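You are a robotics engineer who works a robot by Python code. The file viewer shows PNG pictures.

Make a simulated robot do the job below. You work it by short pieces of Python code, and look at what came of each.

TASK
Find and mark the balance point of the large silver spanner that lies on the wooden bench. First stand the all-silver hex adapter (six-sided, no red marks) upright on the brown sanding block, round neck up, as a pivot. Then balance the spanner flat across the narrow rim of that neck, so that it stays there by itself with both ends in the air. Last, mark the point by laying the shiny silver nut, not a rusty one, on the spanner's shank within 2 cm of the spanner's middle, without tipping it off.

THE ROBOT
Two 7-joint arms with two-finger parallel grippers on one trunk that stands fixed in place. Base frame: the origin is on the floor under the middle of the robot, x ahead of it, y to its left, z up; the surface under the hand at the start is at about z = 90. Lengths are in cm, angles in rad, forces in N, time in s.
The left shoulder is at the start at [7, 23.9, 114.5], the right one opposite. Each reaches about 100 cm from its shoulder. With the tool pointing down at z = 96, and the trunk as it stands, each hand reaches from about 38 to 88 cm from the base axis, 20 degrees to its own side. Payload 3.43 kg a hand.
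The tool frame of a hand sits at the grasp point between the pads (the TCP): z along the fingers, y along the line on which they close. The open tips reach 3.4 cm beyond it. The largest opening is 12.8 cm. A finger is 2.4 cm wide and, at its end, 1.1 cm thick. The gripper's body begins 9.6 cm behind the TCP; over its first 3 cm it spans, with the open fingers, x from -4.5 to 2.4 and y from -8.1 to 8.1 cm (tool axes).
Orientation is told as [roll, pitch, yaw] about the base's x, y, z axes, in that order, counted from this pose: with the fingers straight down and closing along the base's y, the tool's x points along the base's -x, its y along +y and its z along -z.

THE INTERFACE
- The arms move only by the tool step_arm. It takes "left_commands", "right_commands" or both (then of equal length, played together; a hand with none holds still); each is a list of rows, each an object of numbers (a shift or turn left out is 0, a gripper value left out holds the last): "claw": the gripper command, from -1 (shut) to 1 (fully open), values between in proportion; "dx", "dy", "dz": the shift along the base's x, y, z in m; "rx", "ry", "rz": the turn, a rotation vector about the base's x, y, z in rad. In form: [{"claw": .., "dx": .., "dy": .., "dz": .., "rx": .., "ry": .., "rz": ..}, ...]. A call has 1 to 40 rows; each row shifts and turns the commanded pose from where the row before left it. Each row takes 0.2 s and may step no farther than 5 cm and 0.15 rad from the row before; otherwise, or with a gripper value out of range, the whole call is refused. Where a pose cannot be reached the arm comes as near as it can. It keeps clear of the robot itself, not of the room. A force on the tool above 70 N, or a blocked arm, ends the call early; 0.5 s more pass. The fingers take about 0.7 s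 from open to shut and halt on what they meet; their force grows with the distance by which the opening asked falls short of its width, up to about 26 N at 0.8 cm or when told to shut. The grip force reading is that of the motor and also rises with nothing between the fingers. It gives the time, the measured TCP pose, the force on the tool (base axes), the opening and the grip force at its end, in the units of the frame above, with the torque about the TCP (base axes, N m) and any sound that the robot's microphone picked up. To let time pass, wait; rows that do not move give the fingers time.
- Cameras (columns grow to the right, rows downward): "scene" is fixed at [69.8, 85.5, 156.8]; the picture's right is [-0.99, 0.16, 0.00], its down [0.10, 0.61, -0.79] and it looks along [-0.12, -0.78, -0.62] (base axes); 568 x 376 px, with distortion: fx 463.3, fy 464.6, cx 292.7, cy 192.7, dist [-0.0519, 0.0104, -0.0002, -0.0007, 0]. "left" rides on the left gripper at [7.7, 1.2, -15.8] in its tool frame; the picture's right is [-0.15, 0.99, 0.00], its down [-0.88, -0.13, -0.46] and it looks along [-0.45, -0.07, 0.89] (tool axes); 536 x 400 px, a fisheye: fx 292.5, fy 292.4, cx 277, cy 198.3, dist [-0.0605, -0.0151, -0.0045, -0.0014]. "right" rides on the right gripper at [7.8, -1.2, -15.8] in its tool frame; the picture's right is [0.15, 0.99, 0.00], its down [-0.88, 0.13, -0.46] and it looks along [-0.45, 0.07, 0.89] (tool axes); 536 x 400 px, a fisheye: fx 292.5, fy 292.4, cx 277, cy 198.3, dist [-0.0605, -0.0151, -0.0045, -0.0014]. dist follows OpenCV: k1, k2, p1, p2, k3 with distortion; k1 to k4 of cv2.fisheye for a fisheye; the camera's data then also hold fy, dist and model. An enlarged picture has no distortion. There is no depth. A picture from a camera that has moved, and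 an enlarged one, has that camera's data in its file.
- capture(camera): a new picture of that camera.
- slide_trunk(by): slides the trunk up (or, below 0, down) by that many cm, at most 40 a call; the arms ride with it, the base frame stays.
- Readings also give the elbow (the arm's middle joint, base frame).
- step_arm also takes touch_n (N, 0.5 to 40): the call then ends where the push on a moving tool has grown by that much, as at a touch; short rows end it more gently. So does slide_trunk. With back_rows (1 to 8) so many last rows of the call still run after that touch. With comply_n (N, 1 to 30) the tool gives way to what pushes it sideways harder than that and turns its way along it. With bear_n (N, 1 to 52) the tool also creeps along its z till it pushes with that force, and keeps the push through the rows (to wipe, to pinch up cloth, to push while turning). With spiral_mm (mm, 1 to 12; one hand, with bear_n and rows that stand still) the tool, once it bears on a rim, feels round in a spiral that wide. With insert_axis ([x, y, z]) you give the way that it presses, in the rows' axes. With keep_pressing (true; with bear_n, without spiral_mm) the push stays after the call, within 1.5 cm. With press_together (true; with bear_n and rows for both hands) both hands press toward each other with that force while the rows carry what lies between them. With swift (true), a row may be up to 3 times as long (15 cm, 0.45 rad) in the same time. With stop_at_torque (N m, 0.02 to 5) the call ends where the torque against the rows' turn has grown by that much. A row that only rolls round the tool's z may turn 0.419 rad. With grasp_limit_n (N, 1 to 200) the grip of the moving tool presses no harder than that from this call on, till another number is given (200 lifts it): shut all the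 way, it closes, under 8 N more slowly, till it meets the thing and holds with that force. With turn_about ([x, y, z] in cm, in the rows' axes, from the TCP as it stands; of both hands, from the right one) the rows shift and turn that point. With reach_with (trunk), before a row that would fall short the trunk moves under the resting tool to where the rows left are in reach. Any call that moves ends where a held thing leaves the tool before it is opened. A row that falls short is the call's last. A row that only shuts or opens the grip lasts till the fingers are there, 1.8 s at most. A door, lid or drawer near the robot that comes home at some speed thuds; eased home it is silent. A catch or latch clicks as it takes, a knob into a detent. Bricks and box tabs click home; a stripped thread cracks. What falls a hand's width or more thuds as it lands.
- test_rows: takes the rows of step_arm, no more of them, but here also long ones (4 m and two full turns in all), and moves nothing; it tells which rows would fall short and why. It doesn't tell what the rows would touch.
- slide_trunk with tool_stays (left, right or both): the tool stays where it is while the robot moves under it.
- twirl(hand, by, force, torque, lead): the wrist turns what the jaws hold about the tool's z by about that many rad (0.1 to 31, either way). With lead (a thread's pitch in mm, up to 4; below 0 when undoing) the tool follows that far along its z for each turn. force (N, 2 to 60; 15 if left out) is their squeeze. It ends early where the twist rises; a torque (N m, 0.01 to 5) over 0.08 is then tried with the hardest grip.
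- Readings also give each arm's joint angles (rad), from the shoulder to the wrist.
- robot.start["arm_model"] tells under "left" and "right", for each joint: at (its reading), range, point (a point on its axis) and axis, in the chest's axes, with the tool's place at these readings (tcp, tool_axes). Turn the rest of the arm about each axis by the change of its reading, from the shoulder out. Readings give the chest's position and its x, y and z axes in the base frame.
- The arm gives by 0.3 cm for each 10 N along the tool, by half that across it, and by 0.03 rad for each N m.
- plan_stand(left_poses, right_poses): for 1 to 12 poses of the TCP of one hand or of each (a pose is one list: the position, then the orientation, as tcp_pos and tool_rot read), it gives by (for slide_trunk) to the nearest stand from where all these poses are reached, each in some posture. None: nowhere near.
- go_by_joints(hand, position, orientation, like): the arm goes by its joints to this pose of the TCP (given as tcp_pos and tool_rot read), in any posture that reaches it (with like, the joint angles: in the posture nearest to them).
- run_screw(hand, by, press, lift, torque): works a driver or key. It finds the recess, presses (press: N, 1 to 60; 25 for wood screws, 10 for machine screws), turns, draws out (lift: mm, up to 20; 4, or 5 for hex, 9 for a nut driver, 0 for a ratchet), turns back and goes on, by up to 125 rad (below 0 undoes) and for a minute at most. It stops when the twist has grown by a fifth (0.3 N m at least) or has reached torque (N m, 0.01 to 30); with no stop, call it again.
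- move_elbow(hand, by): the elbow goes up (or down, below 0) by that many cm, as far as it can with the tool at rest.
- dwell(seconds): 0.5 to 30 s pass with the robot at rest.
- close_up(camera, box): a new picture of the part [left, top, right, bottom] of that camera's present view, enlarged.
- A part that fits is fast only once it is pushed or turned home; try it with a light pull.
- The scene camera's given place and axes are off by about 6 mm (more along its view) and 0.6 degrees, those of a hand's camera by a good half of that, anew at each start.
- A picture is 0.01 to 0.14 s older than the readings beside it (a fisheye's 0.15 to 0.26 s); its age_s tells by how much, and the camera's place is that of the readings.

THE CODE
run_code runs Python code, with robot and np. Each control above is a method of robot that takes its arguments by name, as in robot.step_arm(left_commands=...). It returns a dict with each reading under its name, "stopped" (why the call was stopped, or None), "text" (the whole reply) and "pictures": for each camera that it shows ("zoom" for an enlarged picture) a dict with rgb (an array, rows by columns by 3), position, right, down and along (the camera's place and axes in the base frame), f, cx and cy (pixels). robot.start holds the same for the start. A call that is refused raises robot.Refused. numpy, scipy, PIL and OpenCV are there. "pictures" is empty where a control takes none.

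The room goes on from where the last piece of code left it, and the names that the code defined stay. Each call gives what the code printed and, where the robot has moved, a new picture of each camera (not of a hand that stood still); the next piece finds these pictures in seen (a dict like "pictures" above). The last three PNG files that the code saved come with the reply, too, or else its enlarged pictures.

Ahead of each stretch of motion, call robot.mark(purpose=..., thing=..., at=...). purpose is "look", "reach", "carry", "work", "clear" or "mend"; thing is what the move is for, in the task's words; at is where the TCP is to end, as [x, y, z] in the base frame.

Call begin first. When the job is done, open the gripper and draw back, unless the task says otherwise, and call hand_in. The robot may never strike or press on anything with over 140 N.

Request:
begin()

```text
The code runs in /workdir/runs/start0.
time_s: 0.0
left_tcp_pos: [40.45, 40.45, 123.05]
left_tool_rot: [0.001, 0.0, 0.002]
left_wrist_force: [0.1, -0.3, -0.5]
left_torque: [-0.02, 0.0, -0.04]
left_gripper_width: 12.79
left_grasp_force: 0.0
left_joint angles: [-0.016, 2.264, 0.431, 1.948, 2.354, -1.618, 0.562]
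left_elbow: [10.06, 56.27, 142.82]
right_tcp_pos: [65.17, 1.09, 118.92]
right_tool_rot: [-0.002, 0.003, 0.001]
right_wrist_force: [0.9, -0.7, 0.5]
right_torque: [0.0, 0.0, 0.04]
right_gripper_width: 12.79
right_grasp_force: 0.0
right_joint angles: [1.887, 0.089, -1.281, 1.098, -1.419, 1.988, -2.054]
right_elbow: [47.53, -24.79, 128.57]
trunk travel left (down, up): [-62.5, 31.5]
chest position: [0.42, 0.3, 114.62]
chest axes: [[1.0, 0.0, -0.0035], [0.0, 1.0, -0.0016], [0.0035, 0.0016, 1.0]]
at 0 s; pictures: scene, right, left
```

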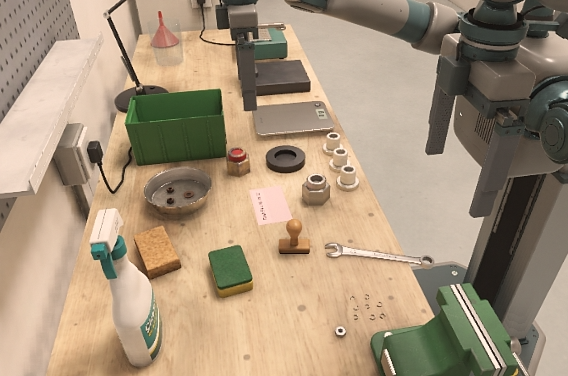

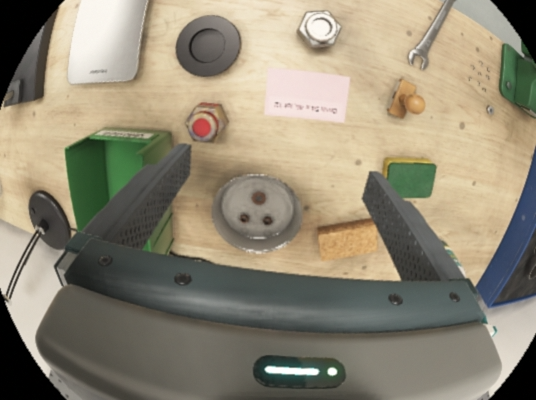

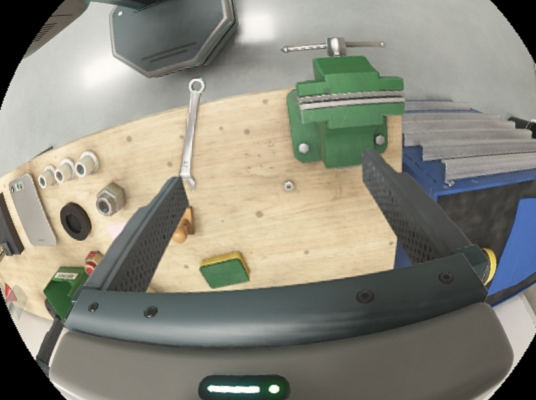

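```python
import numpy as np, cv2
from PIL import Image
print(robot.start.keys())
for k,p in robot.start['pictures'].items():
    print(k, {a:(b if a!='rgb' else b.shape) for a,b in p.items()})
def save(p,name,scale=1):
    im=Image.fromarray(p['rgb'])
    if scale!=1: im=im.resize((im.width*scale,im.height*scale),Image.LANCZOS)
    im.save(name)
z1=robot.close_up(camera='scene',box=[290,150,380,230])
z2=robot.close_up(camera='scene',box=[310,220,450,350])
z3=robot.close_up(camera='scene',box=[120,160,240,290])
print(z1['text'])
print({a:(b if a!='rgb' else b.shape) for a,b in z1['pictures']['zoom'].items()})
```

```text
dict_keys(['stopped', 'text', 'time_s', 'left_tcp_pos', 'left_tool_rot', 'left_wrist_force', 'left_torque', 'left_gripper_width', 'left_grasp_force', 'left_joint angles', 'left_elbow', 'right_tcp_pos', 'right_tool_rot', 'right_wrist_force', 'right_torque', 'right_gripper_width', 'right_grasp_force', 'right_joint angles', 'right_elbow', 'trunk travel left (down, up)', 'chest position', 'chest axes', 'pictures', 'arm_model'])
scene {'position': array([ 69.8,  85.5, 156.8]), 'right': array([-0.9878,  0.1556,  0.    ]), 'down': array([ 0.0961,  0.6102, -0.7864]), 'along': array([-0.1224, -0.7768, -0.6177]), 'f': 463.3, 'cx': 292.7, 'cy': 192.7, 'fy': 464.6, 'dist': array([-0.0519,  0.0104, -0.0002, -0.0007,  0.    ]), 'model': 'radial', 'age_s': 0.037, 'rgb': (376, 568, 3)}
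right {'position': array([5.7320e+01, 3.0000e-02, 1.3482e+02]), 'right': array([-0.1462,  0.9892, -0.001 ]), 'down': array([0.8809, 0.1306, 0.455 ]), 'along': array([ 0.4503,  0.0657, -0.8905]), 'f': 292.5, 'cx': 277.0, 'cy': 198.3, 'fy': 292.4, 'dist': array([-0.0605, -0.0151, -0.0045, -0.0014]), 'model': 'fisheye', 'age_s': 0.234, 'rgb': (400, 536, 3)}
left {'position': array([ 32.77,  41.42, 138.87]), 'right': array([1.462e-01, 9.893e-01, 1.000e-04]), 'down': array([ 0.8809, -0.1302,  0.4551]), 'along': array([ 0.4501, -0.0665, -0.8905]), 'f': 292.5, 'cx': 277.0, 'cy': 198.3, 'fy': 292.4, 'dist': array([-0.0605, -0.0151, -0.0045, -0.0014]), 'model': 'fisheye', 'age_s': 0.182, 'rgb': (400, 536, 3)}
4.71 times; it has an f, cx and cy of its own
{'position': array([ 69.8,  85.5, 156.8]), 'right': array([-0.9878,  0.1556,  0.    ]), 'down': array([ 0.0961,  0.6102, -0.7864]), 'along': array([-0.1224, -0.7768, -0.6177]), 'f': 2181.0, 'cx': 84.2, 'cy': 200.8, 'age_s': 0.037, 'rgb': (377, 568, 3)}
at 0 s; pictures: 002_zoom.png, 003_zoom.png, 004_zoom.png
```

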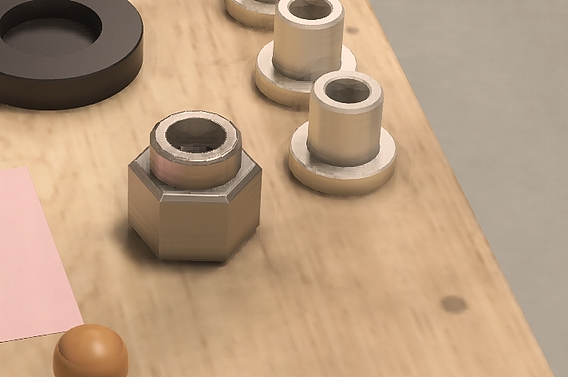

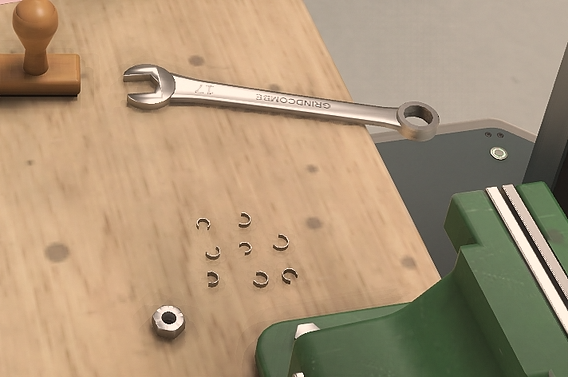

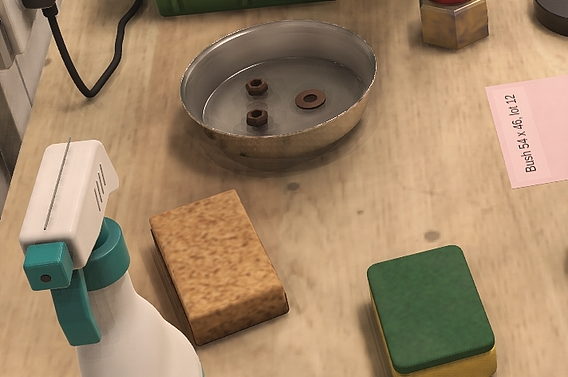

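```python
S0=robot.start['pictures']
def ray(p,u,v):
    m=p.get('model')
    if m=='fisheye':
        K=np.array([[p['f'],0,p['cx']],[0,p['fy'],p['cy']],[0,0,1]])
        x,y=cv2.fisheye.undistortPoints(np.array([[[u,v]]],float),K,np.array(p['dist'],float))[0,0]
    elif m=='radial':
        K=np.array([[p['f'],0,p['cx']],[0,p['fy'],p['cy']],[0,0,1]])
        x,y=cv2.undistortPoints(np.array([[[u,v]]],float),K,np.array(p['dist'],float))[0,0]
    else:
        x=(u-p['cx'])/p['f']; y=(v-p['cy'])/p.get('fy',p['f'])
    d=p['along']+x*p['right']+y*p['down']
    return np.array(p['position'],float), d/np.linalg.norm(d)
def onz(p,u,v,z):
    o,d=ray(p,u,v); return o+d*(z-o[2])/d[2]
def proj(p,X):
    X=np.atleast_2d(np.array(X,float))-p['position']
    c=np.stack([X@p['right'],X@p['down'],X@p['along']],1)
    m=p.get('model')
    K=np.array([[p['f'],0,p['cx']],[0,p.get('fy',p['f']),p['cy']],[0,0,1]])
    if m=='fisheye':
        return cv2.fisheye.projectPoints(c.reshape(-1,1,3),np.zeros(3),np.zeros(3),K,np.array(p['dist'],float))[0].reshape(-1,2)
    if m=='radial':
        return cv2.projectPoints(c.reshape(-1,1,3),np.zeros(3),np.zeros(3),K,np.array(p['dist'],float))[0].reshape(-1,2)
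    return np.stack([K[0,0]*c[:,0]/c[:,2]+K[0,2],K[1,1]*c[:,1]/c[:,2]+K[1,2]],1)
def tri(*obs):
    A=np.zeros((3,3));b=np.zeros(3);R=[]
    for p,u,v in obs:
        o,d=ray(p,u,v);M=np.eye(3)-np.outer(d,d);A+=M;b+=M@o;R.append((o,M))
    X=np.linalg.solve(A,b)
    return X.round(2),[round(float(np.linalg.norm(M@(X-o))),2) for o,M in R]
def zoom(cam,box):
    return robot.close_up(camera=cam,box=box)['pictures']['zoom']
Z={}
Z['s_ad']=z1['pictures']['zoom'];Z['s_sp']=z2['pictures']['zoom'];Z['s_bl']=z3['pictures']['zoom']
Z['r_ad']=zoom('right',[275,0,365,67])
Z['r_bl']=zoom('right',[300,200,400,275])
Z['l_sp']=zoom('left',[130,65,310,200])
```

```text
at 0 s; pictures: 005_zoom.png, 006_zoom.png, 007_zoom.png
```

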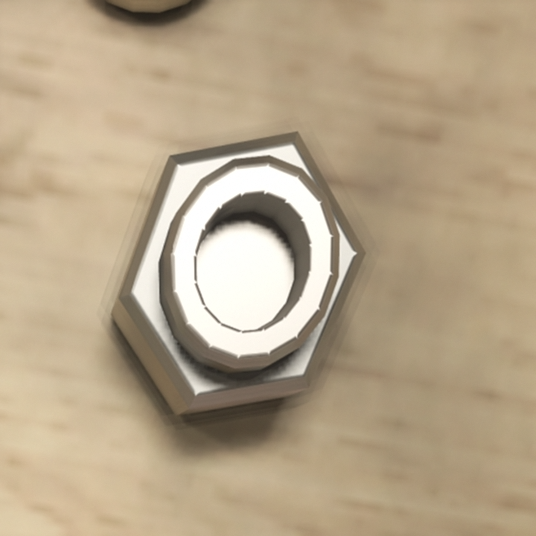

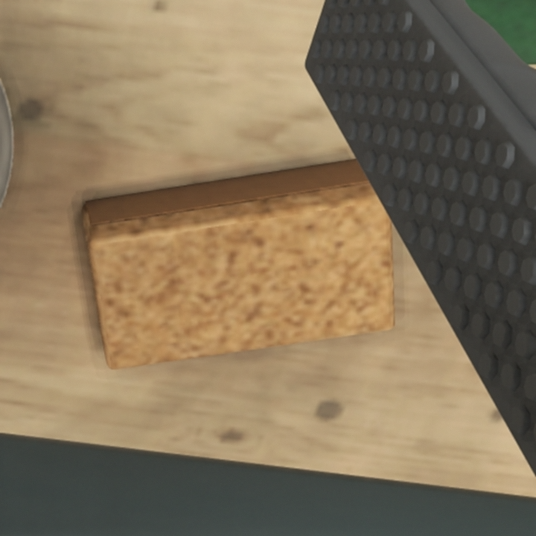

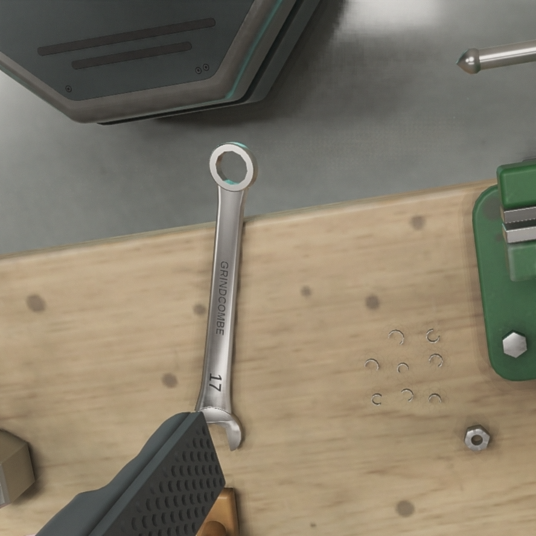

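```python
for k,p in Z.items(): print(k,{a:(b if a!='rgb' else b.shape) for a,b in p.items()})
print('adapter top',tri((Z['s_ad'],196,135),(Z['r_ad'],252,261)))
print('nut',tri((Z['s_sp'],169,317),(Z['l_sp'],478,438)))
print('ring',tri((Z['s_sp'],418,115),(Z['l_sp'],232,166)))
print('knot',tri((Z['s_sp'],57,252),(Z['l_sp'],405,508)))
print('knot',tri((Z['s_sp'],313,224),(Z['l_sp'],372,302)))
print('knot',tri((Z['s_sp'],408,262),(Z['l_sp'],418,223)))
print('knot',tri((Z['s_sp'],197,61),(Z['l_sp'],169,380)))
print('block corner',tri((Z['s_bl'],235,190),(Z['r_bl'],92,240)))
print('block corner',tri((Z['s_bl'],150,219),(Z['r_bl'],110,367)))
print('block corner',tri((Z['s_bl'],193,320),(Z['r_bl'],394,328)))
print('knot',tri((Z['s_bl'],292,187),(Z['r_bl'],32,108)))
Z['l_sp2']=zoom('left',[160,70,230,137])
Z['l_nut']=zoom('left',[255,152,325,220])
Z['s_sp2']=zoom('scene',[316,222,440,285])
```

```text
s_ad {'position': array([ 69.8,  85.5, 156.8]), 'right': array([-0.9878,  0.1556,  0.    ]), 'down': array([ 0.0961,  0.6102, -0.7864]), 'along': array([-0.1224, -0.7768, -0.6177]), 'f': 2181.0, 'cx': 84.2, 'cy': 200.8, 'age_s': 0.037, 'rgb': (377, 568, 3)}
s_sp {'position': array([ 69.8,  85.5, 156.8]), 'right': array([-0.9878,  0.1556,  0.    ]), 'down': array([ 0.0961,  0.6102, -0.7864]), 'along': array([-0.1224, -0.7768, -0.6177]), 'f': 1325.1, 'cx': 31.3, 'cy': -78.0, 'age_s': 0.037, 'rgb': (377, 568, 3)}
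s_bl {'position': array([ 69.8,  85.5, 156.8]), 'right': array([-0.9878,  0.1556,  0.    ]), 'down': array([ 0.0961,  0.6102, -0.7864]), 'along': array([-0.1224, -0.7768, -0.6177]), 'f': 1334.6, 'cx': 610.7, 'cy': 94.4, 'age_s': 0.037, 'rgb': (377, 568, 3)}
r_ad {'position': array([5.7320e+01, 3.0000e-02, 1.3482e+02]), 'right': array([-0.1462,  0.9892, -0.001 ]), 'down': array([0.8809, 0.1306, 0.455 ]), 'along': array([ 0.4503,  0.0657, -0.8905]), 'f': 1319.5, 'cx': 11.3, 'cy': 1181.4, 'age_s': 0.234, 'rgb': (536, 536, 3)}
r_bl {'position': array([5.7320e+01, 3.0000e-02, 1.3482e+02]), 'right': array([-0.1462,  0.9892, -0.001 ]), 'down': array([0.8809, 0.1306, 0.455 ]), 'along': array([ 0.4503,  0.0657, -0.8905]), 'f': 1378.6, 'cx': -108.7, 'cy': 62.7, 'age_s': 0.234, 'rgb': (536, 536, 3)}
l_sp {'position': array([ 32.77,  41.42, 138.87]), 'right': array([1.462e-01, 9.893e-01, 1.000e-04]), 'down': array([ 0.8809, -0.1302,  0.4551]), 'along': array([ 0.4501, -0.0665, -0.8905]), 'f': 713.6, 'cx': 447.2, 'cy': 468.4, 'age_s': 0.182, 'rgb': (536, 536, 3)}
adapter top (array([51.5 ,  4.97, 96.07]), [0.3, 0.3])
nut (array([54.71, 40.58, 90.9 ]), [0.18, 0.18])
ring (array([34.19, 27.77, 91.04]), [0.03, 0.03])
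knot (array([60.27, 34.14, 89.95]), [0.26, 0.26])
knot (array([43.88, 34.66, 90.01]), [0.18, 0.18])
knot (array([39.2 , 38.65, 90.32]), [0.16, 0.16])
knot (array([47.33, 19.02, 89.88]), [0.18, 0.18])
block corner (array([85.13, 11.53, 92.49]), [0.19, 0.19])
block corner (array([90.87, 13.52, 92.38]), [0.14, 0.14])
block corner (array([87.13, 23.76, 92.61]), [0.03, 0.03])
knot (array([81.51,  8.78, 89.78]), [0.28, 0.28])
at 0 s; pictures: 008_zoom.png, 009_zoom.png, 010_zoom.png
```

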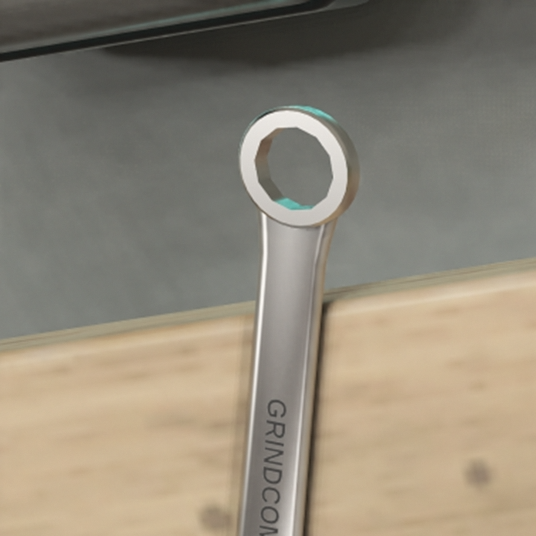

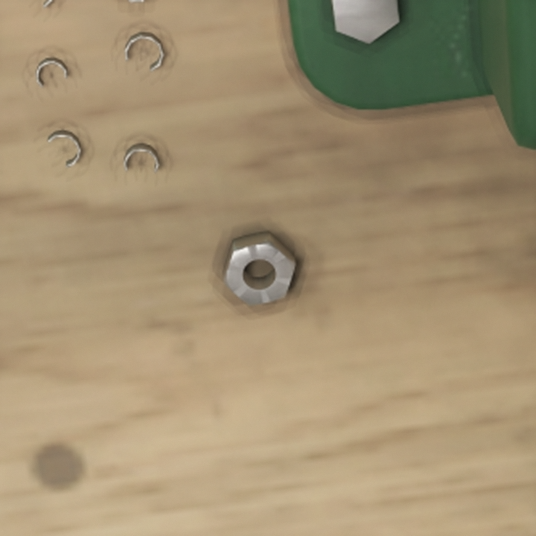

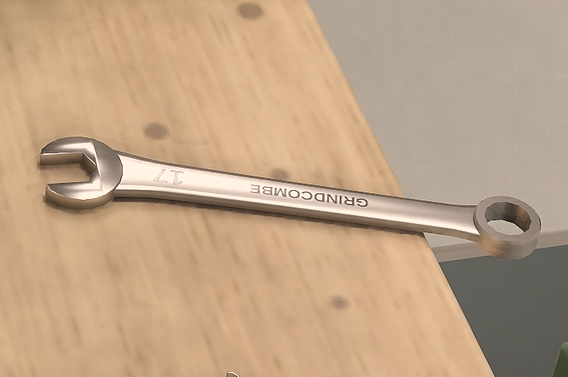

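```python
import pprint
pprint.pprint(robot.start['arm_model'])
def ortho(p,x0,x1,y0,y1,z,s=30,grid=1):
    # image: right = -y , up = +x
    W=int((y1-y0)*s);H=int((x1-x0)*s)
    yy,xx=np.meshgrid(y1-(np.arange(W)+.5)/s, x1-(np.arange(H)+.5)/s)
    uv=proj(p,np.stack([xx.ravel(),yy.ravel(),np.full(xx.size,z)],1)).astype(np.float32)
    im=cv2.remap(p['rgb'],uv[:,0].reshape(H,W),uv[:,1].reshape(H,W),cv2.INTER_CUBIC)
    im=np.ascontiguousarray(im)
    if grid:
        for x in np.arange(np.ceil(x0/grid)*grid,x1,grid):
            r=int((x1-x)*s); cv2.line(im,(0,r),(8,r),(0,0,255),1); cv2.putText(im,'%g'%x,(9,r+4),0,0.35,(0,0,255),1)
            for y in np.arange(np.ceil(y0/grid)*grid,y1,grid):
                cv2.circle(im,(int((y1-y)*s),r),1,(0,0,255),-1)
        for y in np.arange(np.ceil(y0/grid)*grid,y1,grid):
            c=int((y1-y)*s); cv2.putText(im,'%g'%y,(c-7,12),0,0.35,(0,0,255),1)
    return im
a=ortho(Z['s_sp2'],31,56,17,32,90.6,s=32); b=ortho(Z['l_sp'],31,56,17,32,90.6,s=32)
Image.fromarray(np.hstack([a,b])).save('o1.png')
a=ortho(S0['scene'],30,110,-30,55,90,s=7,grid=5); b=ortho(S0['right'],30,110,-30,55,90,s=7,grid=5)
Image.fromarray(np.hstack([a,b])).save('o2.png')
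a=ortho(Z['s_ad'],46,57,0,11,94.0,s=45); b=ortho(Z['r_ad'],46,57,0,11,94.0,s=45)
c=ortho(Z['s_ad'],46,57,0,11,96.0,s=45); d=ortho(Z['r_ad'],46,57,0,11,96.0,s=45)
Image.fromarray(np.vstack([np.hstack([a,b]),np.hstack([c,d])])).save('o3.png')
```

```text
{'left': {'at': [-0.01588,
                 2.26422,
                 0.43075,
                 1.94761,
                 2.35497,
                 -1.61862,
                 0.56165],
          'axis': [[0.0, -1.0, -0.0016],
                   [0.9999, 0.0, -0.0123],
                   [-0.0079, -0.7681, -0.6403],
                   [0.4088, 0.5819, -0.703],
                   [-0.8456, 0.5312, -0.052],
                   [-0.5317, -0.8469, -0.0056],
                   [-0.0065, -0.0025, 1.0]],
          'point': [[6.6, 16.14, 0.09],
                    [6.6, 23.76, 0.1],
                    [6.7, 33.63, 8.33],
                    [9.91, 55.79, 28.54],
                    [20.14, 52.08, 31.42],
                    [39.5, 39.92, 32.61],
                    [39.53, 39.93, 27.11]],
          'range': [[-1.15192, 2.96706],
                    [-0.40143, 2.56563],
                    [-2.56563, 2.56563],
                    [0.03491, 2.51327],
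                    [-2.86234, 2.86234],
                    [-2.00713, 2.00713],
                    [-3.00197, 3.00197]],
          'slides': [False, False, False, False, False, False, False],
          'tcp': [39.65, 39.98, 9.01],
          'tool_axes': [[-1.0, -0.001, -0.0065],
                        [-0.001, 1.0, 0.0025],
                        [0.0065, 0.0025, -1.0]]},
 'right': {'at': [1.88705,
                  0.08901,
                  -1.28055,
                  1.09764,
                  -1.41948,
                  1.98828,
                  -2.05478],
           'axis': [[0.0, -1.0, -0.0016],
                    [0.3144, 0.0015, -0.9493],
                    [0.9455, -0.0895, 0.313],
                    [-0.3254, -0.2866, 0.9011],
                    [0.4228, 0.8083, 0.4097],
                    [-0.8852, 0.4652, -0.0043],
                    [0.006, 0.0022, -1.0]],
           'point': [[6.6, -16.52, 0.03],
                     [6.6, -24.13, 0.02],
                     [18.75, -25.28, 4.04],
                     [47.07, -24.85, 14.41],
                     [54.39, -17.82, 19.28],
                     [64.07, 0.68, 28.66],
                     [64.1, 0.69, 23.16]],
           'range': [[-1.15192, 2.96706],
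                     [-0.40143, 2.56563],
                     [-2.56563, 2.56563],
                     [0.03491, 2.51327],
                     [-2.86234, 2.86234],
                     [-2.00713, 2.00713],
                     [-3.00197, 3.00197]],
           'slides': [False, False, False, False, False, False, False],
           'tcp': [64.21, 0.73, 5.06],
           'tool_axes': [[-1.0, 0.0, -0.006],
                         [-0.0001, 1.0, 0.0022],
                         [0.006, 0.0022, -1.0]]}}
at 0 s; pictures: o1.png, o2.png, o3.png
```

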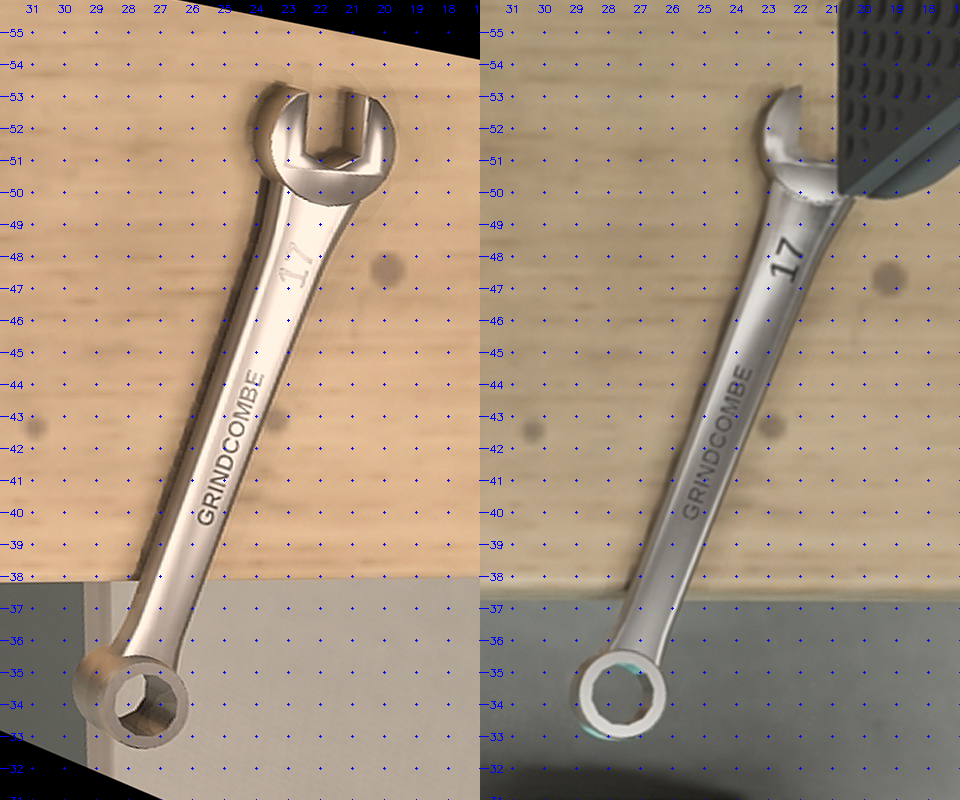

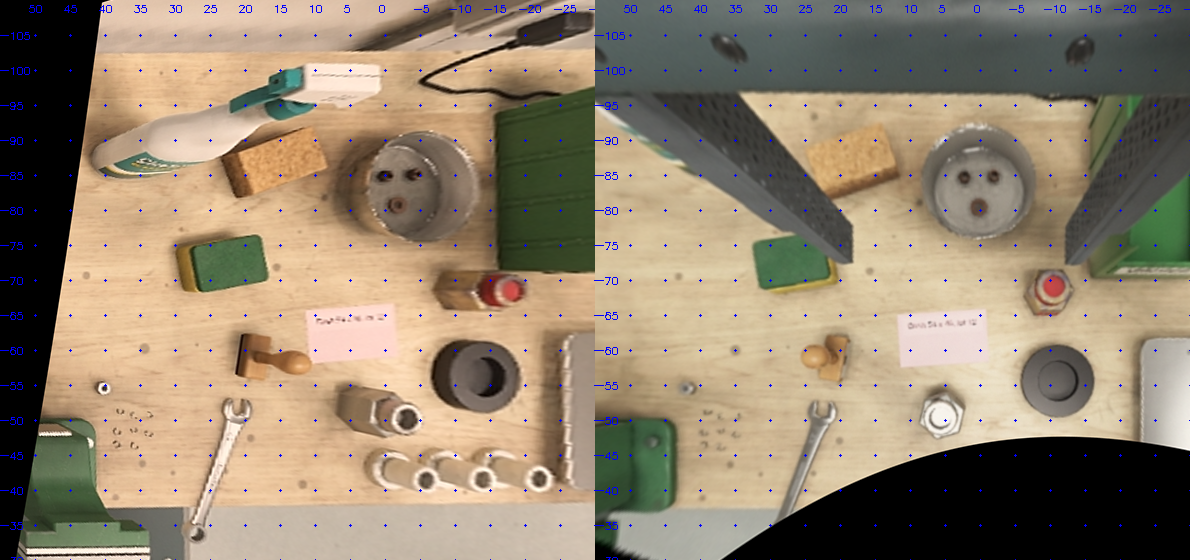

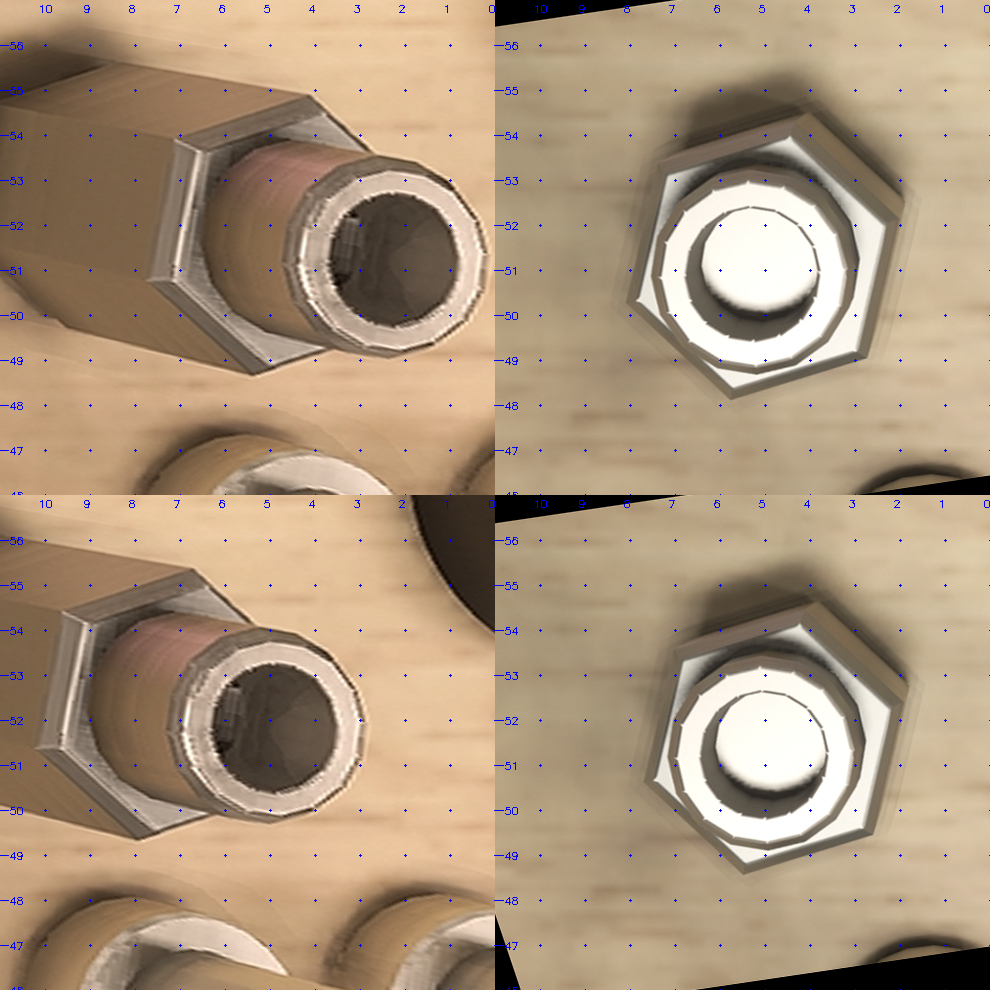

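```python
from scipy.spatial.transform import Rotation as Rot
for pitch in [0,-0.1,-0.2,-0.3,-0.4]:
    for pos in [[86,17.7,97],[86,17.7,104],[83,18.5,102],[83,18.5,110]]:
        r=robot.plan_stand(left_poses=[pos+[0,pitch,-0.2]])
        print(pitch,pos,r['text'].replace('\n',' | ')[:200])
for pitch in [0,-0.3,-0.5,-0.7]:
    r=robot.plan_stand(right_poses=[[86,17.7,97,0,pitch,0.4]])
    print('R',pitch,r['text'].replace('\n',' | ')[:200])
```

```text
0 [86, 17.7, 97] by: None
0 [86, 17.7, 104] by: None
0 [83, 18.5, 102] by: None
0 [83, 18.5, 110] by: None
-0.1 [86, 17.7, 97] by: None
-0.1 [86, 17.7, 104] by: None
-0.1 [83, 18.5, 102] by: None
-0.1 [83, 18.5, 110] by: None
-0.2 [86, 17.7, 97] by: None
-0.2 [86, 17.7, 104] by: None
-0.2 [83, 18.5, 102] by: 10.0
-0.2 [83, 18.5, 110] by: 10.0
-0.3 [86, 17.7, 97] by: 0.0
-0.3 [86, 17.7, 104] by: 10.0
-0.3 [83, 18.5, 102] by: 10.0
-0.3 [83, 18.5, 110] by: 10.0
-0.4 [86, 17.7, 97] by: 0.0
-0.4 [86, 17.7, 104] by: 10.0
-0.4 [83, 18.5, 102] by: 0.0
-0.4 [83, 18.5, 110] by: 10.0
R 0 by: None
R -0.3 by: None
R -0.5 by: None
R -0.7 by: None
at 0 s; pictures: scene
```

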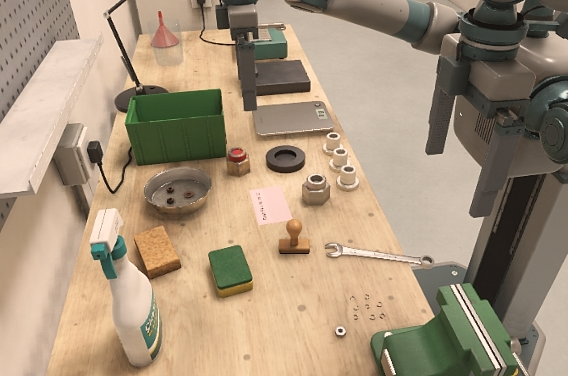

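```python
AM=robot.start['arm_model']['left']
def fk(q,chest=np.array([0.42,0.3,114.62])):
    R=np.eye(3);t=np.zeros(3);pts=[]
    for i in range(7):
        ax=np.array(AM['axis'][i]);ax/=np.linalg.norm(ax);p=np.array(AM['point'][i])
        pts.append(R@p+t+chest)
        Ri=Rot.from_rotvec(ax*(q[i]-AM['at'][i])).as_matrix()
        t=t+R@(p-Ri@p);R=R@Ri
    return R@np.array(AM['tcp'])+t+chest, R@np.array(AM['tool_axes']).T, np.array(pts)
for e in [0.035,0.3,0.5,0.7,0.9,1.1,2.2,2.4,2.51]:
    q=list(AM['at']);q[3]=e
    P,R,pts=fk(q);print(e,np.linalg.norm(pts[5]-pts[1]).round(1))
for pitch,pos in [(-0.35,[85.3,18,97]),(-0.35,[85.3,18,100]),(-0.3,[85.3,18,102]),(-0.3,[85.3,18,105]),(-0.05,[80,18.5,102]),(-0.1,[80,18.5,102]),(-0.1,[80,18.5,105]),(-0.1,[81,18.5,102]),(-0.15,[81,18.5,105]),(-0.15,[82,18.5,102]),(-0.15,[82,18.5,105])]:
    r=robot.plan_stand(left_poses=[pos+[0,pitch,-0.1]]);print(pitch,pos,r['text'])
print(robot.plan_stand(left_poses=[[50.8,5,94.4,0,-0.35,-0.22],[85.3,18,97,0,-0.35,-0.17],[85.3,18,102,0,-0.35,-0.17],[38.5,26.3,93.4,0,-0.12,-0.33],[80.5,18.5,102,0,-0.12,-0.1],[54,40.5,93.7,0,-0.33,0],[85.3,18,102.5,0,-0.33,-0.1]])['text'])
# shelf estimate from wall plane
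def onx(p,u,v,x):
    o,d=ray(p,u,v); return o+d*(x-o[0])/d[0]
w=onx(S0['scene'],55,41,103);print('shelf wall corner',w)
print('shelf front far',onz(S0['scene'],101,39,w[2]),'front near',onz(S0['scene'],33,190,w[2]))
print('stamp top',tri((S0['scene'],294,226),(S0['right'],416,104)))
print('bottle base',onz(S0['scene'],143,355,90),'top',onx(S0['scene'],105,225,89))
```

```text
0.035 76.6
0.3 76.6
0.5 75.8
0.7 74.2
0.9 71.8
1.1 68.8
2.2 41.3
2.4 34.9
2.51 31.2
-0.35 [85.3, 18, 97] by: 0.0
-0.35 [85.3, 18, 100] by: 0.0
-0.3 [85.3, 18, 102] by: 10.0
-0.3 [85.3, 18, 105] by: 10.0
-0.05 [80, 18.5, 102] by: 10.0
-0.1 [80, 18.5, 102] by: 10.0
-0.1 [80, 18.5, 105] by: 10.0
-0.1 [81, 18.5, 102] by: 10.0
-0.15 [81, 18.5, 105] by: 10.0
-0.15 [82, 18.5, 102] by: 10.0
-0.15 [82, 18.5, 105] by: 10.0
by: 20.0
shelf wall corner [103.         -11.99500063 124.04087019]
shelf front far [ 93.80446794 -11.33432242 124.04087019] front near [ 93.25057788  39.07582156 124.04087019]
stamp top (array([59.01, 20.19, 96.69]), [0.25, 0.25])
bottle base [87.26648284 39.84829673 90.        ] top [ 89.          32.26832123 111.89141338]
at 0 s; pictures: scene
```

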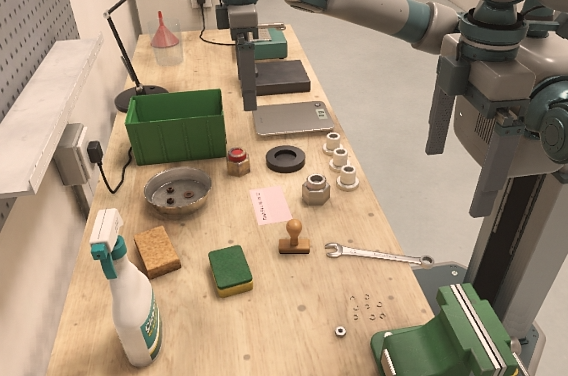

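```python
from scipy.interpolate import CubicSpline, PchipInterpolator
R0=np.diag([-1.,1,-1])
def RR(rpy): return Rot.from_euler('xyz',rpy)
ST={'pos':np.array(robot.start['left_tcp_pos']),'rot':np.array(robot.start['left_tool_rot']),'w':12.8}
LOG=[]
def upd(r,show=True):
    ST['pos']=np.array(r['left_tcp_pos']);ST['rot']=np.array(r['left_tool_rot']);ST['w']=r['left_gripper_width'];ST['r']=r
    LOG.append(r)
    if show: print('t',r['time_s'],'stop',r['stopped'],'pos',r['left_tcp_pos'],'rot',r['left_tool_rot'],'F',r['left_wrist_force'],'T',r['left_torque'],'w',r['left_gripper_width'],'g',r['left_grasp_force'],'elbow',r['left_elbow'],'q',r['left_joint angles'],'chest',r.get('chest position'))
    return r
def claw(w): return float(np.clip(2*w/12.8-1,-1,1))
def path(wps,vmax=3.5,wmax=0.10,w=None,n=None,start=None):
    # wps: list of (pos,rpy); smooth rows with ease in/out
    p0,r0=(ST['pos'],ST['rot']) if start is None else start
    P=np.array([p0]+[np.array(a,float) for a,b in wps]);E=np.array([r0]+[np.array(b,float) for a,b in wps])
    d=np.maximum(np.linalg.norm(np.diff(P,axis=0),axis=1)/vmax,np.linalg.norm(np.diff(E,axis=0),axis=1)/wmax)+1e-6
    s=np.r_[0,np.cumsum(d)]
    fP=PchipInterpolator(s,P);fE=PchipInterpolator(s,E)
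    if n is None: n=int(np.ceil(s[-1]))+3
    k=np.arange(n)+.5; v=np.minimum(1,np.minimum(k,n-k)/3.0); u=np.r_[0,np.cumsum(v)];u=u/u[-1]*s[-1]
    PP=fP(u);EE=fE(u);rows=[]
    for i in range(n):
        dp=(PP[i+1]-PP[i])/100;dr=(RR(EE[i+1])*RR(EE[i]).inv()).as_rotvec()
        row=dict(dx=dp[0],dy=dp[1],dz=dp[2],rx=dr[0],ry=dr[1],rz=dr[2])
        row={a:float(b) for a,b in row.items()}
        if w is not None: row['claw']=claw(w[0]+(w[1]-w[0])*min(1,(i+1)/(0.7*n)))
        rows.append(row)
    return rows
def heading(yaw): return np.array([np.cos(yaw),np.sin(yaw),0])
def toolR(rpy): return RR(rpy).as_matrix()@R0
robot.mark(purpose='reach',thing='all-silver hex adapter',at=[48.2,5.7,103.5])
r=upd(robot.slide_trunk(by=19,tool_stays='left'))
rows=path([([46,13,111],[0,-0.28,-0.2]),([48.2,5.7,103.5],[0,-0.35,-0.22])],w=(12.8,8.6))
print(len(rows),robot.test_rows(left_commands=rows)['text'])
```

```text
t 3.6 stop None pos [40.47, 40.4, 122.94] rot [-0.001, 0.002, 0.002] F [0.1, -0.2, 0.5] T [-0.02, -0.01, 0.01] w 12.79 g 0.0 elbow [14.2, 60.45, 155.09] q [-0.18, 2.107, 0.265, 2.269, 2.018, -1.281, 0.754] chest [0.52, 0.26, 133.43]
15 left hand would fall short: row 11, 12, 13, 14, 15 (row 11: joint 1, 2 at its end (1 is at the shoulder); short by 1.8 cm and 0.017 rad; another posture of the arm reaches the last pose; with reach_with the robot looks for a place from which the rows are in reach)
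at 4 s; pictures: scene, right
```

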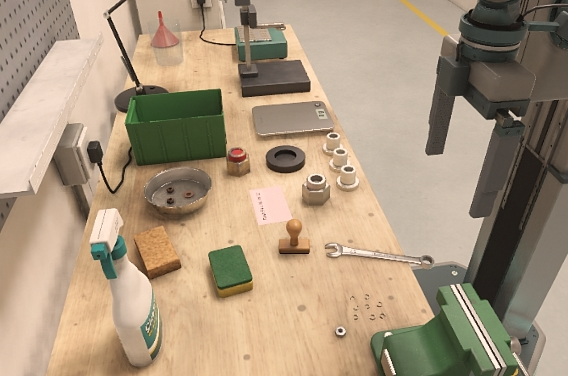

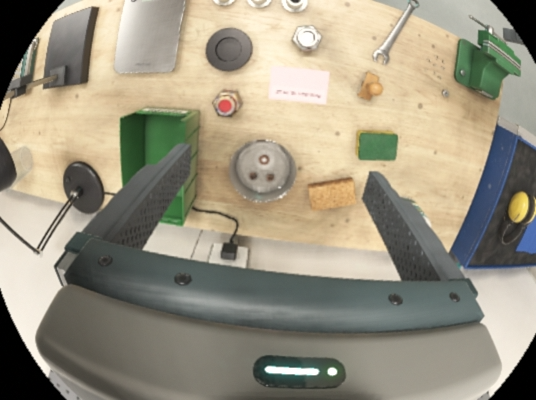

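```python
from scipy.optimize import least_squares
RG=np.array(AM['range'])
CH=np.array([0.52,0.26,133.43])
def ik(pos,rpy,q0,wq=0.02,ch=None):
    ch=CH if ch is None else ch
    Rt=toolR(rpy)
    def f(q):
        P,R,_=fk(q,ch)
        return np.r_[P-pos,30*Rot.from_matrix(R@Rt.T).as_rotvec(),wq*(q-q0)]
    s=least_squares(f,np.clip(q0,RG[:,0]+1e-3,RG[:,1]-1e-3),bounds=(RG[:,0],RG[:,1]))
    return s.x,np.linalg.norm(s.fun[:6])
keys={'pre':([47,6.5,109],[0,-0.35,-0.22]),'ad':([50.8,5,94.4],[0,-0.35,-0.22]),'adp':([85.3,18,97],[0,-0.35,-0.17]),'sp':([38.8,26.3,93.4],[0,-0.12,-0.33]),'spp':([80.5,18.5,102],[0,-0.12,-0.1]),'nut':([54,40.5,93.7],[0,-0.33,0]),'nutp':([85.3,18,102.5],[0,-0.33,-0.1])}
for k,(p,e) in keys.items():
    for q0 in [[0.5,0.7,-1.0,1.6,0,0,0],[0.9,0.8,-1.2,1.6,0,0,0],[0.9,0.8,1.2,1.6,0,0,0]]:
        q,err=ik(np.array(p,float),e,np.array(q0,float))
        print(k,q.round(2),round(err,3),'elbow',fk(q,CH)[2][3].round(0))
```

```text
pre [ 1.11  0.41 -1.14  2.37  1.04 -2.01  1.45] 0.0 elbow [ 44.  39. 117.]
pre [ 1.37  0.48 -1.43  2.37  1.13 -1.74  1.59] 0.0 elbow [ 46.  41. 126.]
pre [ 0.12 -0.4  -0.36  2.41 -0.5  -2.01 -0.25] 9.68 elbow [15.  6. 95.]
ad [ 0.54  0.26 -0.85  2.14  0.4  -1.99  0.82] 0.0 elbow [31. 33. 99.]
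ad [ 0.8   0.41 -1.18  2.14  0.63 -1.81  1.15] 0.0 elbow [ 37.  38. 106.]
ad [ 0.16 -0.39 -0.22  2.14 -0.38 -2.   -0.21] 0.0 elbow [17.  7. 95.]
adp [ 1.08  0.21 -0.76  0.9   0.68 -1.4   0.25] 0.0 elbow [ 46.  31. 116.]
adp [ 1.14  0.26 -0.95  0.9   0.83 -1.33  0.32] 0.0 elbow [ 46.  33. 118.]
adp [ 1.03 -0.29  0.56  0.9  -0.5  -1.46 -0.4 ] 0.0 elbow [ 44.  14. 115.]
sp [ 0.69  1.01 -1.14  2.44  0.94 -1.6   0.96] 0.0 elbow [ 24.  59. 115.]
sp [ 0.93  1.05 -1.43  2.44  0.95 -1.48  1.05] 0.0 elbow [ 27.  60. 120.]
sp [ 0.22  0.71 -0.46  2.44  0.8  -2.01  0.61] 0.0 elbow [ 17.  51. 102.]
spp [ 1.15  0.21 -0.74  0.94  0.74 -1.73  0.33] 0.0 elbow [ 47.  31. 119.]
spp [ 1.21  0.27 -0.94  0.94  0.93 -1.65  0.4 ] 0.0 elbow [ 47.  33. 121.]
spp [ 1.1  -0.31  0.56  0.94 -0.62 -1.77 -0.34] 0.0 elbow [ 45.  13. 118.]
nut [ 0.65  1.16 -0.93  2.05  0.93 -1.29  0.83] 0.0 elbow [ 21.  62. 119.]
nut [ 0.9   1.2  -1.26  2.05  0.96 -1.18  0.91] 0.0 elbow [ 22.  63. 123.]
nut [ 0.23  0.39  0.16  2.05  0.43 -1.97  0.05] 0.0 elbow [19. 41. 96.]
nutp [ 1.14  0.21 -0.74  0.94  0.67 -1.52  0.33] 0.0 elbow [ 47.  31. 118.]
nutp [ 1.21  0.26 -0.94  0.94  0.84 -1.45  0.4 ] 0.0 elbow [ 47.  33. 120.]
nutp [ 1.1  -0.31  0.57  0.94 -0.56 -1.56 -0.33] 0.0 elbow [ 45.  13. 117.]
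at 4 s; pictures: none, as the robot has not moved
```

```python
qc=np.array(ST['r']['left_joint angles'])
for pre in [[47,6.5,109],[46.5,7,112]]:
  for q0 in [[1.2,0.6,-1.4,2.3,1.1,-1.6,1.5],[1.6,0.6,-1.7,2.3,1.2,-1.4,1.6]]:
    q,err=ik(np.array(pre,float),[0,-0.35,-0.22],np.array(q0))
    print('goal',q.round(2),err)
    for s in np.linspace(0,1,9):
        P,R,pts=fk(qc+(q-qc)*s,CH)
        print('  ',P.round(0),'z',R[:,2].round(2),'elbow',pts[3].round(0),'wrist',pts[5].round(0))
```

```text
goal [ 1.34  0.48 -1.4   2.37  1.12 -1.77  1.58] 6.071942259220926e-06
   [ 40.  40. 124.] z [ 0.  0. -1.] elbow [ 14.  60. 155.] wrist [ 40.  40. 147.]
   [ 38.  44. 120.] z [ 0.03 -0.07 -1.  ] elbow [ 10.  64. 148.] wrist [ 38.  45. 143.]
   [ 38.  44. 115.] z [ 0.04 -0.15 -0.99] elbow [  9.  67. 139.] wrist [ 37.  47. 138.]
   [ 39.  41. 110.] z [ 0.03 -0.22 -0.98] elbow [ 12.  67. 131.] wrist [ 38.  46. 133.]
   [ 41.  35. 107.] z [ 0.03 -0.26 -0.96] elbow [ 17.  65. 124.] wrist [ 40.  41. 129.]
   [ 43.  28. 105.] z [ 0.03 -0.26 -0.96] elbow [ 24.  61. 120.] wrist [ 42.  34. 128.]
   [ 45.  20. 105.] z [ 0.08 -0.23 -0.97] elbow [ 32.  55. 118.] wrist [ 43.  25. 128.]
   [ 46.  13. 107.] z [ 0.18 -0.15 -0.97] elbow [ 40.  49. 120.] wrist [ 42.  16. 130.]
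   [ 47.   7. 109.] z [ 0.33 -0.07 -0.94] elbow [ 46.  41. 125.] wrist [ 39.   8. 131.]
goal [ 1.62  0.48 -1.71  2.37  1.17 -1.49  1.71] 5.34794022046394e-06
   [ 40.  40. 124.] z [ 0.  0. -1.] elbow [ 14.  60. 155.] wrist [ 40.  40. 147.]
   [ 39.  44. 120.] z [ 0.05 -0.09 -0.99] elbow [ 10.  64. 148.] wrist [ 38.  46. 143.]
   [ 39.  43. 115.] z [ 0.08 -0.2  -0.98] elbow [  9.  67. 139.] wrist [ 37.  48. 138.]
   [ 40.  39. 110.] z [ 0.08 -0.3  -0.95] elbow [ 12.  67. 131.] wrist [ 38.  46. 133.]
   [ 42.  32. 108.] z [ 0.07 -0.36 -0.93] elbow [ 18.  65. 125.] wrist [ 41.  40. 130.]
   [ 44.  24. 107.] z [ 0.07 -0.36 -0.93] elbow [ 26.  61. 122.] wrist [ 43.  32. 129.]
   [ 46.  16. 107.] z [ 0.09 -0.31 -0.95] elbow [ 35.  55. 123.] wrist [ 43.  23. 129.]
   [ 46.  10. 108.] z [ 0.18 -0.21 -0.96] elbow [ 42.  49. 128.] wrist [ 42.  15. 131.]
   [ 47.   7. 109.] z [ 0.33 -0.07 -0.94] elbow [ 47.  41. 135.] wrist [ 39.   8. 131.]
goal [ 1.4   0.48 -1.36  2.4   1.21 -1.79  1.6 ] 7.395804243336567e-06
   [ 40.  40. 124.] z [ 0.  0. -1.] elbow [ 14.  60. 155.] wrist [ 40.  40. 147.]
   [ 38.  44. 120.] z [ 0.03 -0.07 -1.  ] elbow [ 10.  64. 148.] wrist [ 38.  45. 144.]
   [ 38.  43. 116.] z [ 0.04 -0.16 -0.99] elbow [  9.  67. 139.] wrist [ 37.  47. 139.]
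   [ 39.  40. 111.] z [ 0.04 -0.24 -0.97] elbow [ 12.  67. 131.] wrist [ 38.  46. 134.]
   [ 41.  34. 108.] z [ 0.03 -0.28 -0.96] elbow [ 17.  65. 124.] wrist [ 40.  41. 131.]
   [ 43.  27. 107.] z [ 0.04 -0.29 -0.96] elbow [ 24.  61. 120.] wrist [ 42.  34. 130.]
   [ 45.  20. 108.] z [ 0.08 -0.24 -0.97] elbow [ 33.  56. 120.] wrist [ 43.  25. 131.]
   [ 46.  13. 110.] z [ 0.18 -0.17 -0.97] elbow [ 40.  49. 122.] wrist [ 42.  17. 133.]
   [ 47.   7. 112.] z [ 0.33 -0.07 -0.94] elbow [ 46.  41. 128.] wrist [ 39.   9. 134.]
goal [ 1.68  0.5  -1.67  2.4   1.25 -1.5   1.7 ] 5.185241911828907e-06
   [ 40.  40. 124.] z [ 0.  0. -1.] elbow [ 14.  60. 155.] wrist [ 40.  40. 147.]
   [ 39.  43. 120.] z [ 0.05 -0.1  -0.99] elbow [ 10.  64. 148.] wrist [ 37.  46. 144.]
   [ 39.  43. 116.] z [ 0.08 -0.21 -0.97] elbow [  9.  67. 139.] wrist [ 37.  48. 139.]
   [ 40.  38. 112.] z [ 0.09 -0.31 -0.95] elbow [ 12.  67. 131.] wrist [ 38.  45. 134.]
   [ 42.  31. 110.] z [ 0.08 -0.38 -0.92] elbow [ 18.  65. 126.] wrist [ 40.  40. 131.]
   [ 44.  23. 109.] z [ 0.07 -0.38 -0.92] elbow [ 26.  61. 123.] wrist [ 43.  32. 131.]
   [ 45.  16. 110.] z [ 0.1  -0.33 -0.94] elbow [ 35.  56. 125.] wrist [ 43.  24. 132.]
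   [ 46.  10. 111.] z [ 0.18 -0.22 -0.96] elbow [ 42.  49. 130.] wrist [ 42.  15. 133.]
   [ 47.   7. 112.] z [ 0.33 -0.07 -0.94] elbow [ 46.  42. 138.] wrist [ 39.   9. 134.]
at 4 s; pictures: none, as the robot has not moved
```

```python
vt=tri((S0['scene'],456,285),(S0['left'],298,99));print('vice jaw end',vt)
assert vt[0][2]<106
PICS=[]   # (left picture, tcp pos, rot)
robot.mark(purpose='reach',thing='all-silver hex adapter',at=[46.5,7,112])
r=upd(robot.go_by_joints(hand='left',position=[46.5,7,112],orientation=[0,-0.35,-0.22],like=[1.68,0.5,-1.67,2.4,1.25,-1.5,1.7]))
print(r['text'])
```

```text
vice jaw end (array([ 37.85,  43.34, 102.26]), [0.03, 0.03])
Traceback (most recent call last):
  File "code10", line 6, in <module>
    r=upd(robot.go_by_joints(hand='left',position=[46.5,7,112],orientation=[0,-0.35,-0.22],like=[1.68,0.5,-1.67,2.4,1.25,-1.5,1.7]))
          ~~~~~~~~~~~~~~~~~~^^^^^^^^^^^^^^^^^^^^^^^^^^^^^^^^^^^^^^^^^^^^^^^^^^^^^^^^^^^^^^^^^^^^^^^^^^^^^^^^^^^^^^^^^^^^^^^^^^^^^^^
Refused: it found no way there; nothing moved
at 4 s; pictures: scene
```

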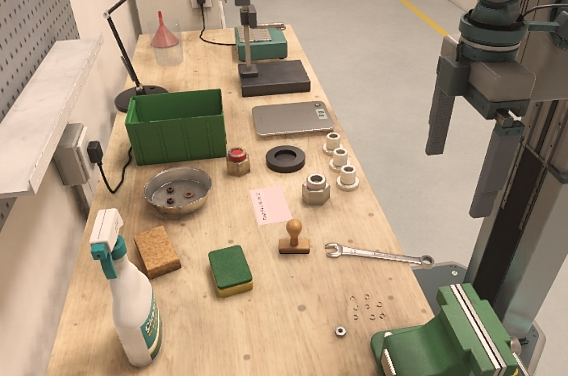

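```python
def simjoint(q):
    out=[]
    for s in np.linspace(0,1,21):
        P,R,pts=fk(qc+(q-qc)*s,CH);out.append(P)
    return np.array(out)
done=False
for pos,e in [([49,8,111],[0,-0.28,-0.22]),([50,10,112],[0,-0.25,-0.22]),([51,14,113],[0,-0.2,-0.2])]:
    for q0 in [[1.6,0.6,-1.7,2.3,1.2,-1.4,1.6],[1.2,0.6,-1.4,2.3,1.1,-1.6,1.5],[1.9,0.6,-2.0,2.3,1.2,-1.2,1.7]]:
        q,err=ik(np.array(pos,float),e,np.array(q0))
        tr=simjoint(q)
        try:
            robot.mark(purpose='reach',thing='all-silver hex adapter',at=pos)
            r=upd(robot.go_by_joints(hand='left',position=pos,orientation=e,like=[float(a) for a in q]));done=True
        except robot.Refused as ex:
            print(pos,q.round(2),tr[:,2].min().round(1),ex)
        if done:break
    if done:break
```

```text
t 10.2 stop None pos [49.0, 7.97, 110.88] rot [-0.002, -0.278, -0.218] F [0.0, -1.0, 0.1] T [-0.02, 0.0, 0.01] w 12.79 g 0.1 elbow [45.62, 42.79, 135.93] q [1.658, 0.532, -1.646, 2.304, 1.325, -1.494, 1.569] chest [0.52, 0.04, 133.05]
at 10 s; pictures: scene, left
```

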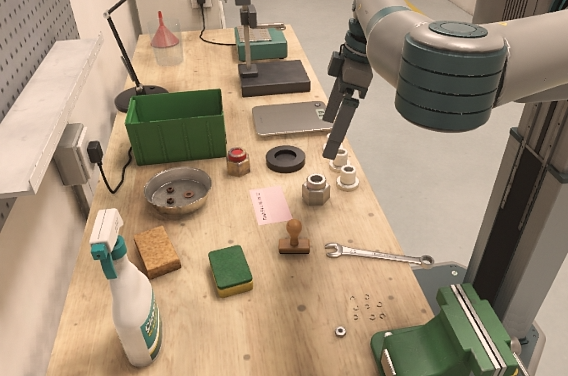

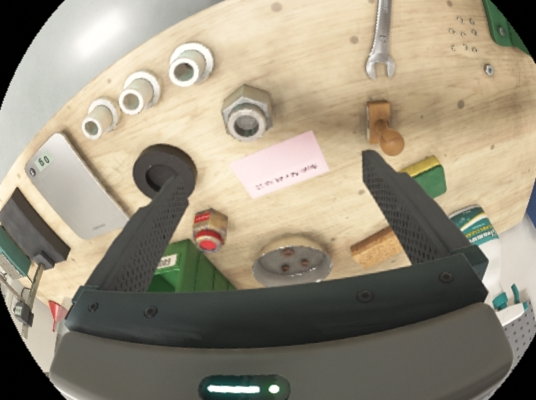

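```python
VIEWS=[]  # dict(cam,pic,tcp,rot,tag)
def keep(tag,cam,p,r=None):
    r=r or ST['r']
    VIEWS.append(dict(tag=tag,cam=cam,p=p,tcp=np.array(r[cam+'_tcp_pos']) if cam!='scene' else None,rot=np.array(r[cam+'_tool_rot']) if cam!='scene' else None))
keep('L0','left',S0['left'],robot.start);keep('L0z','left',Z['l_sp'],robot.start);keep('L0n','left',Z['l_nut'],robot.start)
keep('L1','left',seen['left'])
Z['l1_ad']=zoom('left',[205,70,290,155]);keep('L1a','left',Z['l1_ad'])
Z['l1_mid']=zoom('left',[210,30,420,240]);keep('L1m','left',Z['l1_mid'])
Z['l1_sp']=zoom('left',[330,0,450,120]);keep('L1s','left',Z['l1_sp'])
Z['r1_bl']=zoom('right',[295,160,370,235])
Z['s_bl2']=zoom('scene',[115,215,205,285])
a=ortho(Z['l1_ad'],46,57,0,11,94.0,s=45); b=ortho(Z['l1_ad'],46,57,0,11,96.0,s=45)
Image.fromarray(np.hstack([a,b])).save('o1.png')
a=ortho(Z['r1_bl'],78,94,9,27,92.5,s=30); b=ortho(Z['s_bl2'],78,94,9,27,92.5,s=30)
Image.fromarray(np.hstack([a,b])).save('o2.png')
save(Z['l1_mid'],'o3.png')
```

```text
at 10 s; pictures: o1.png, o2.png, o3.png
```

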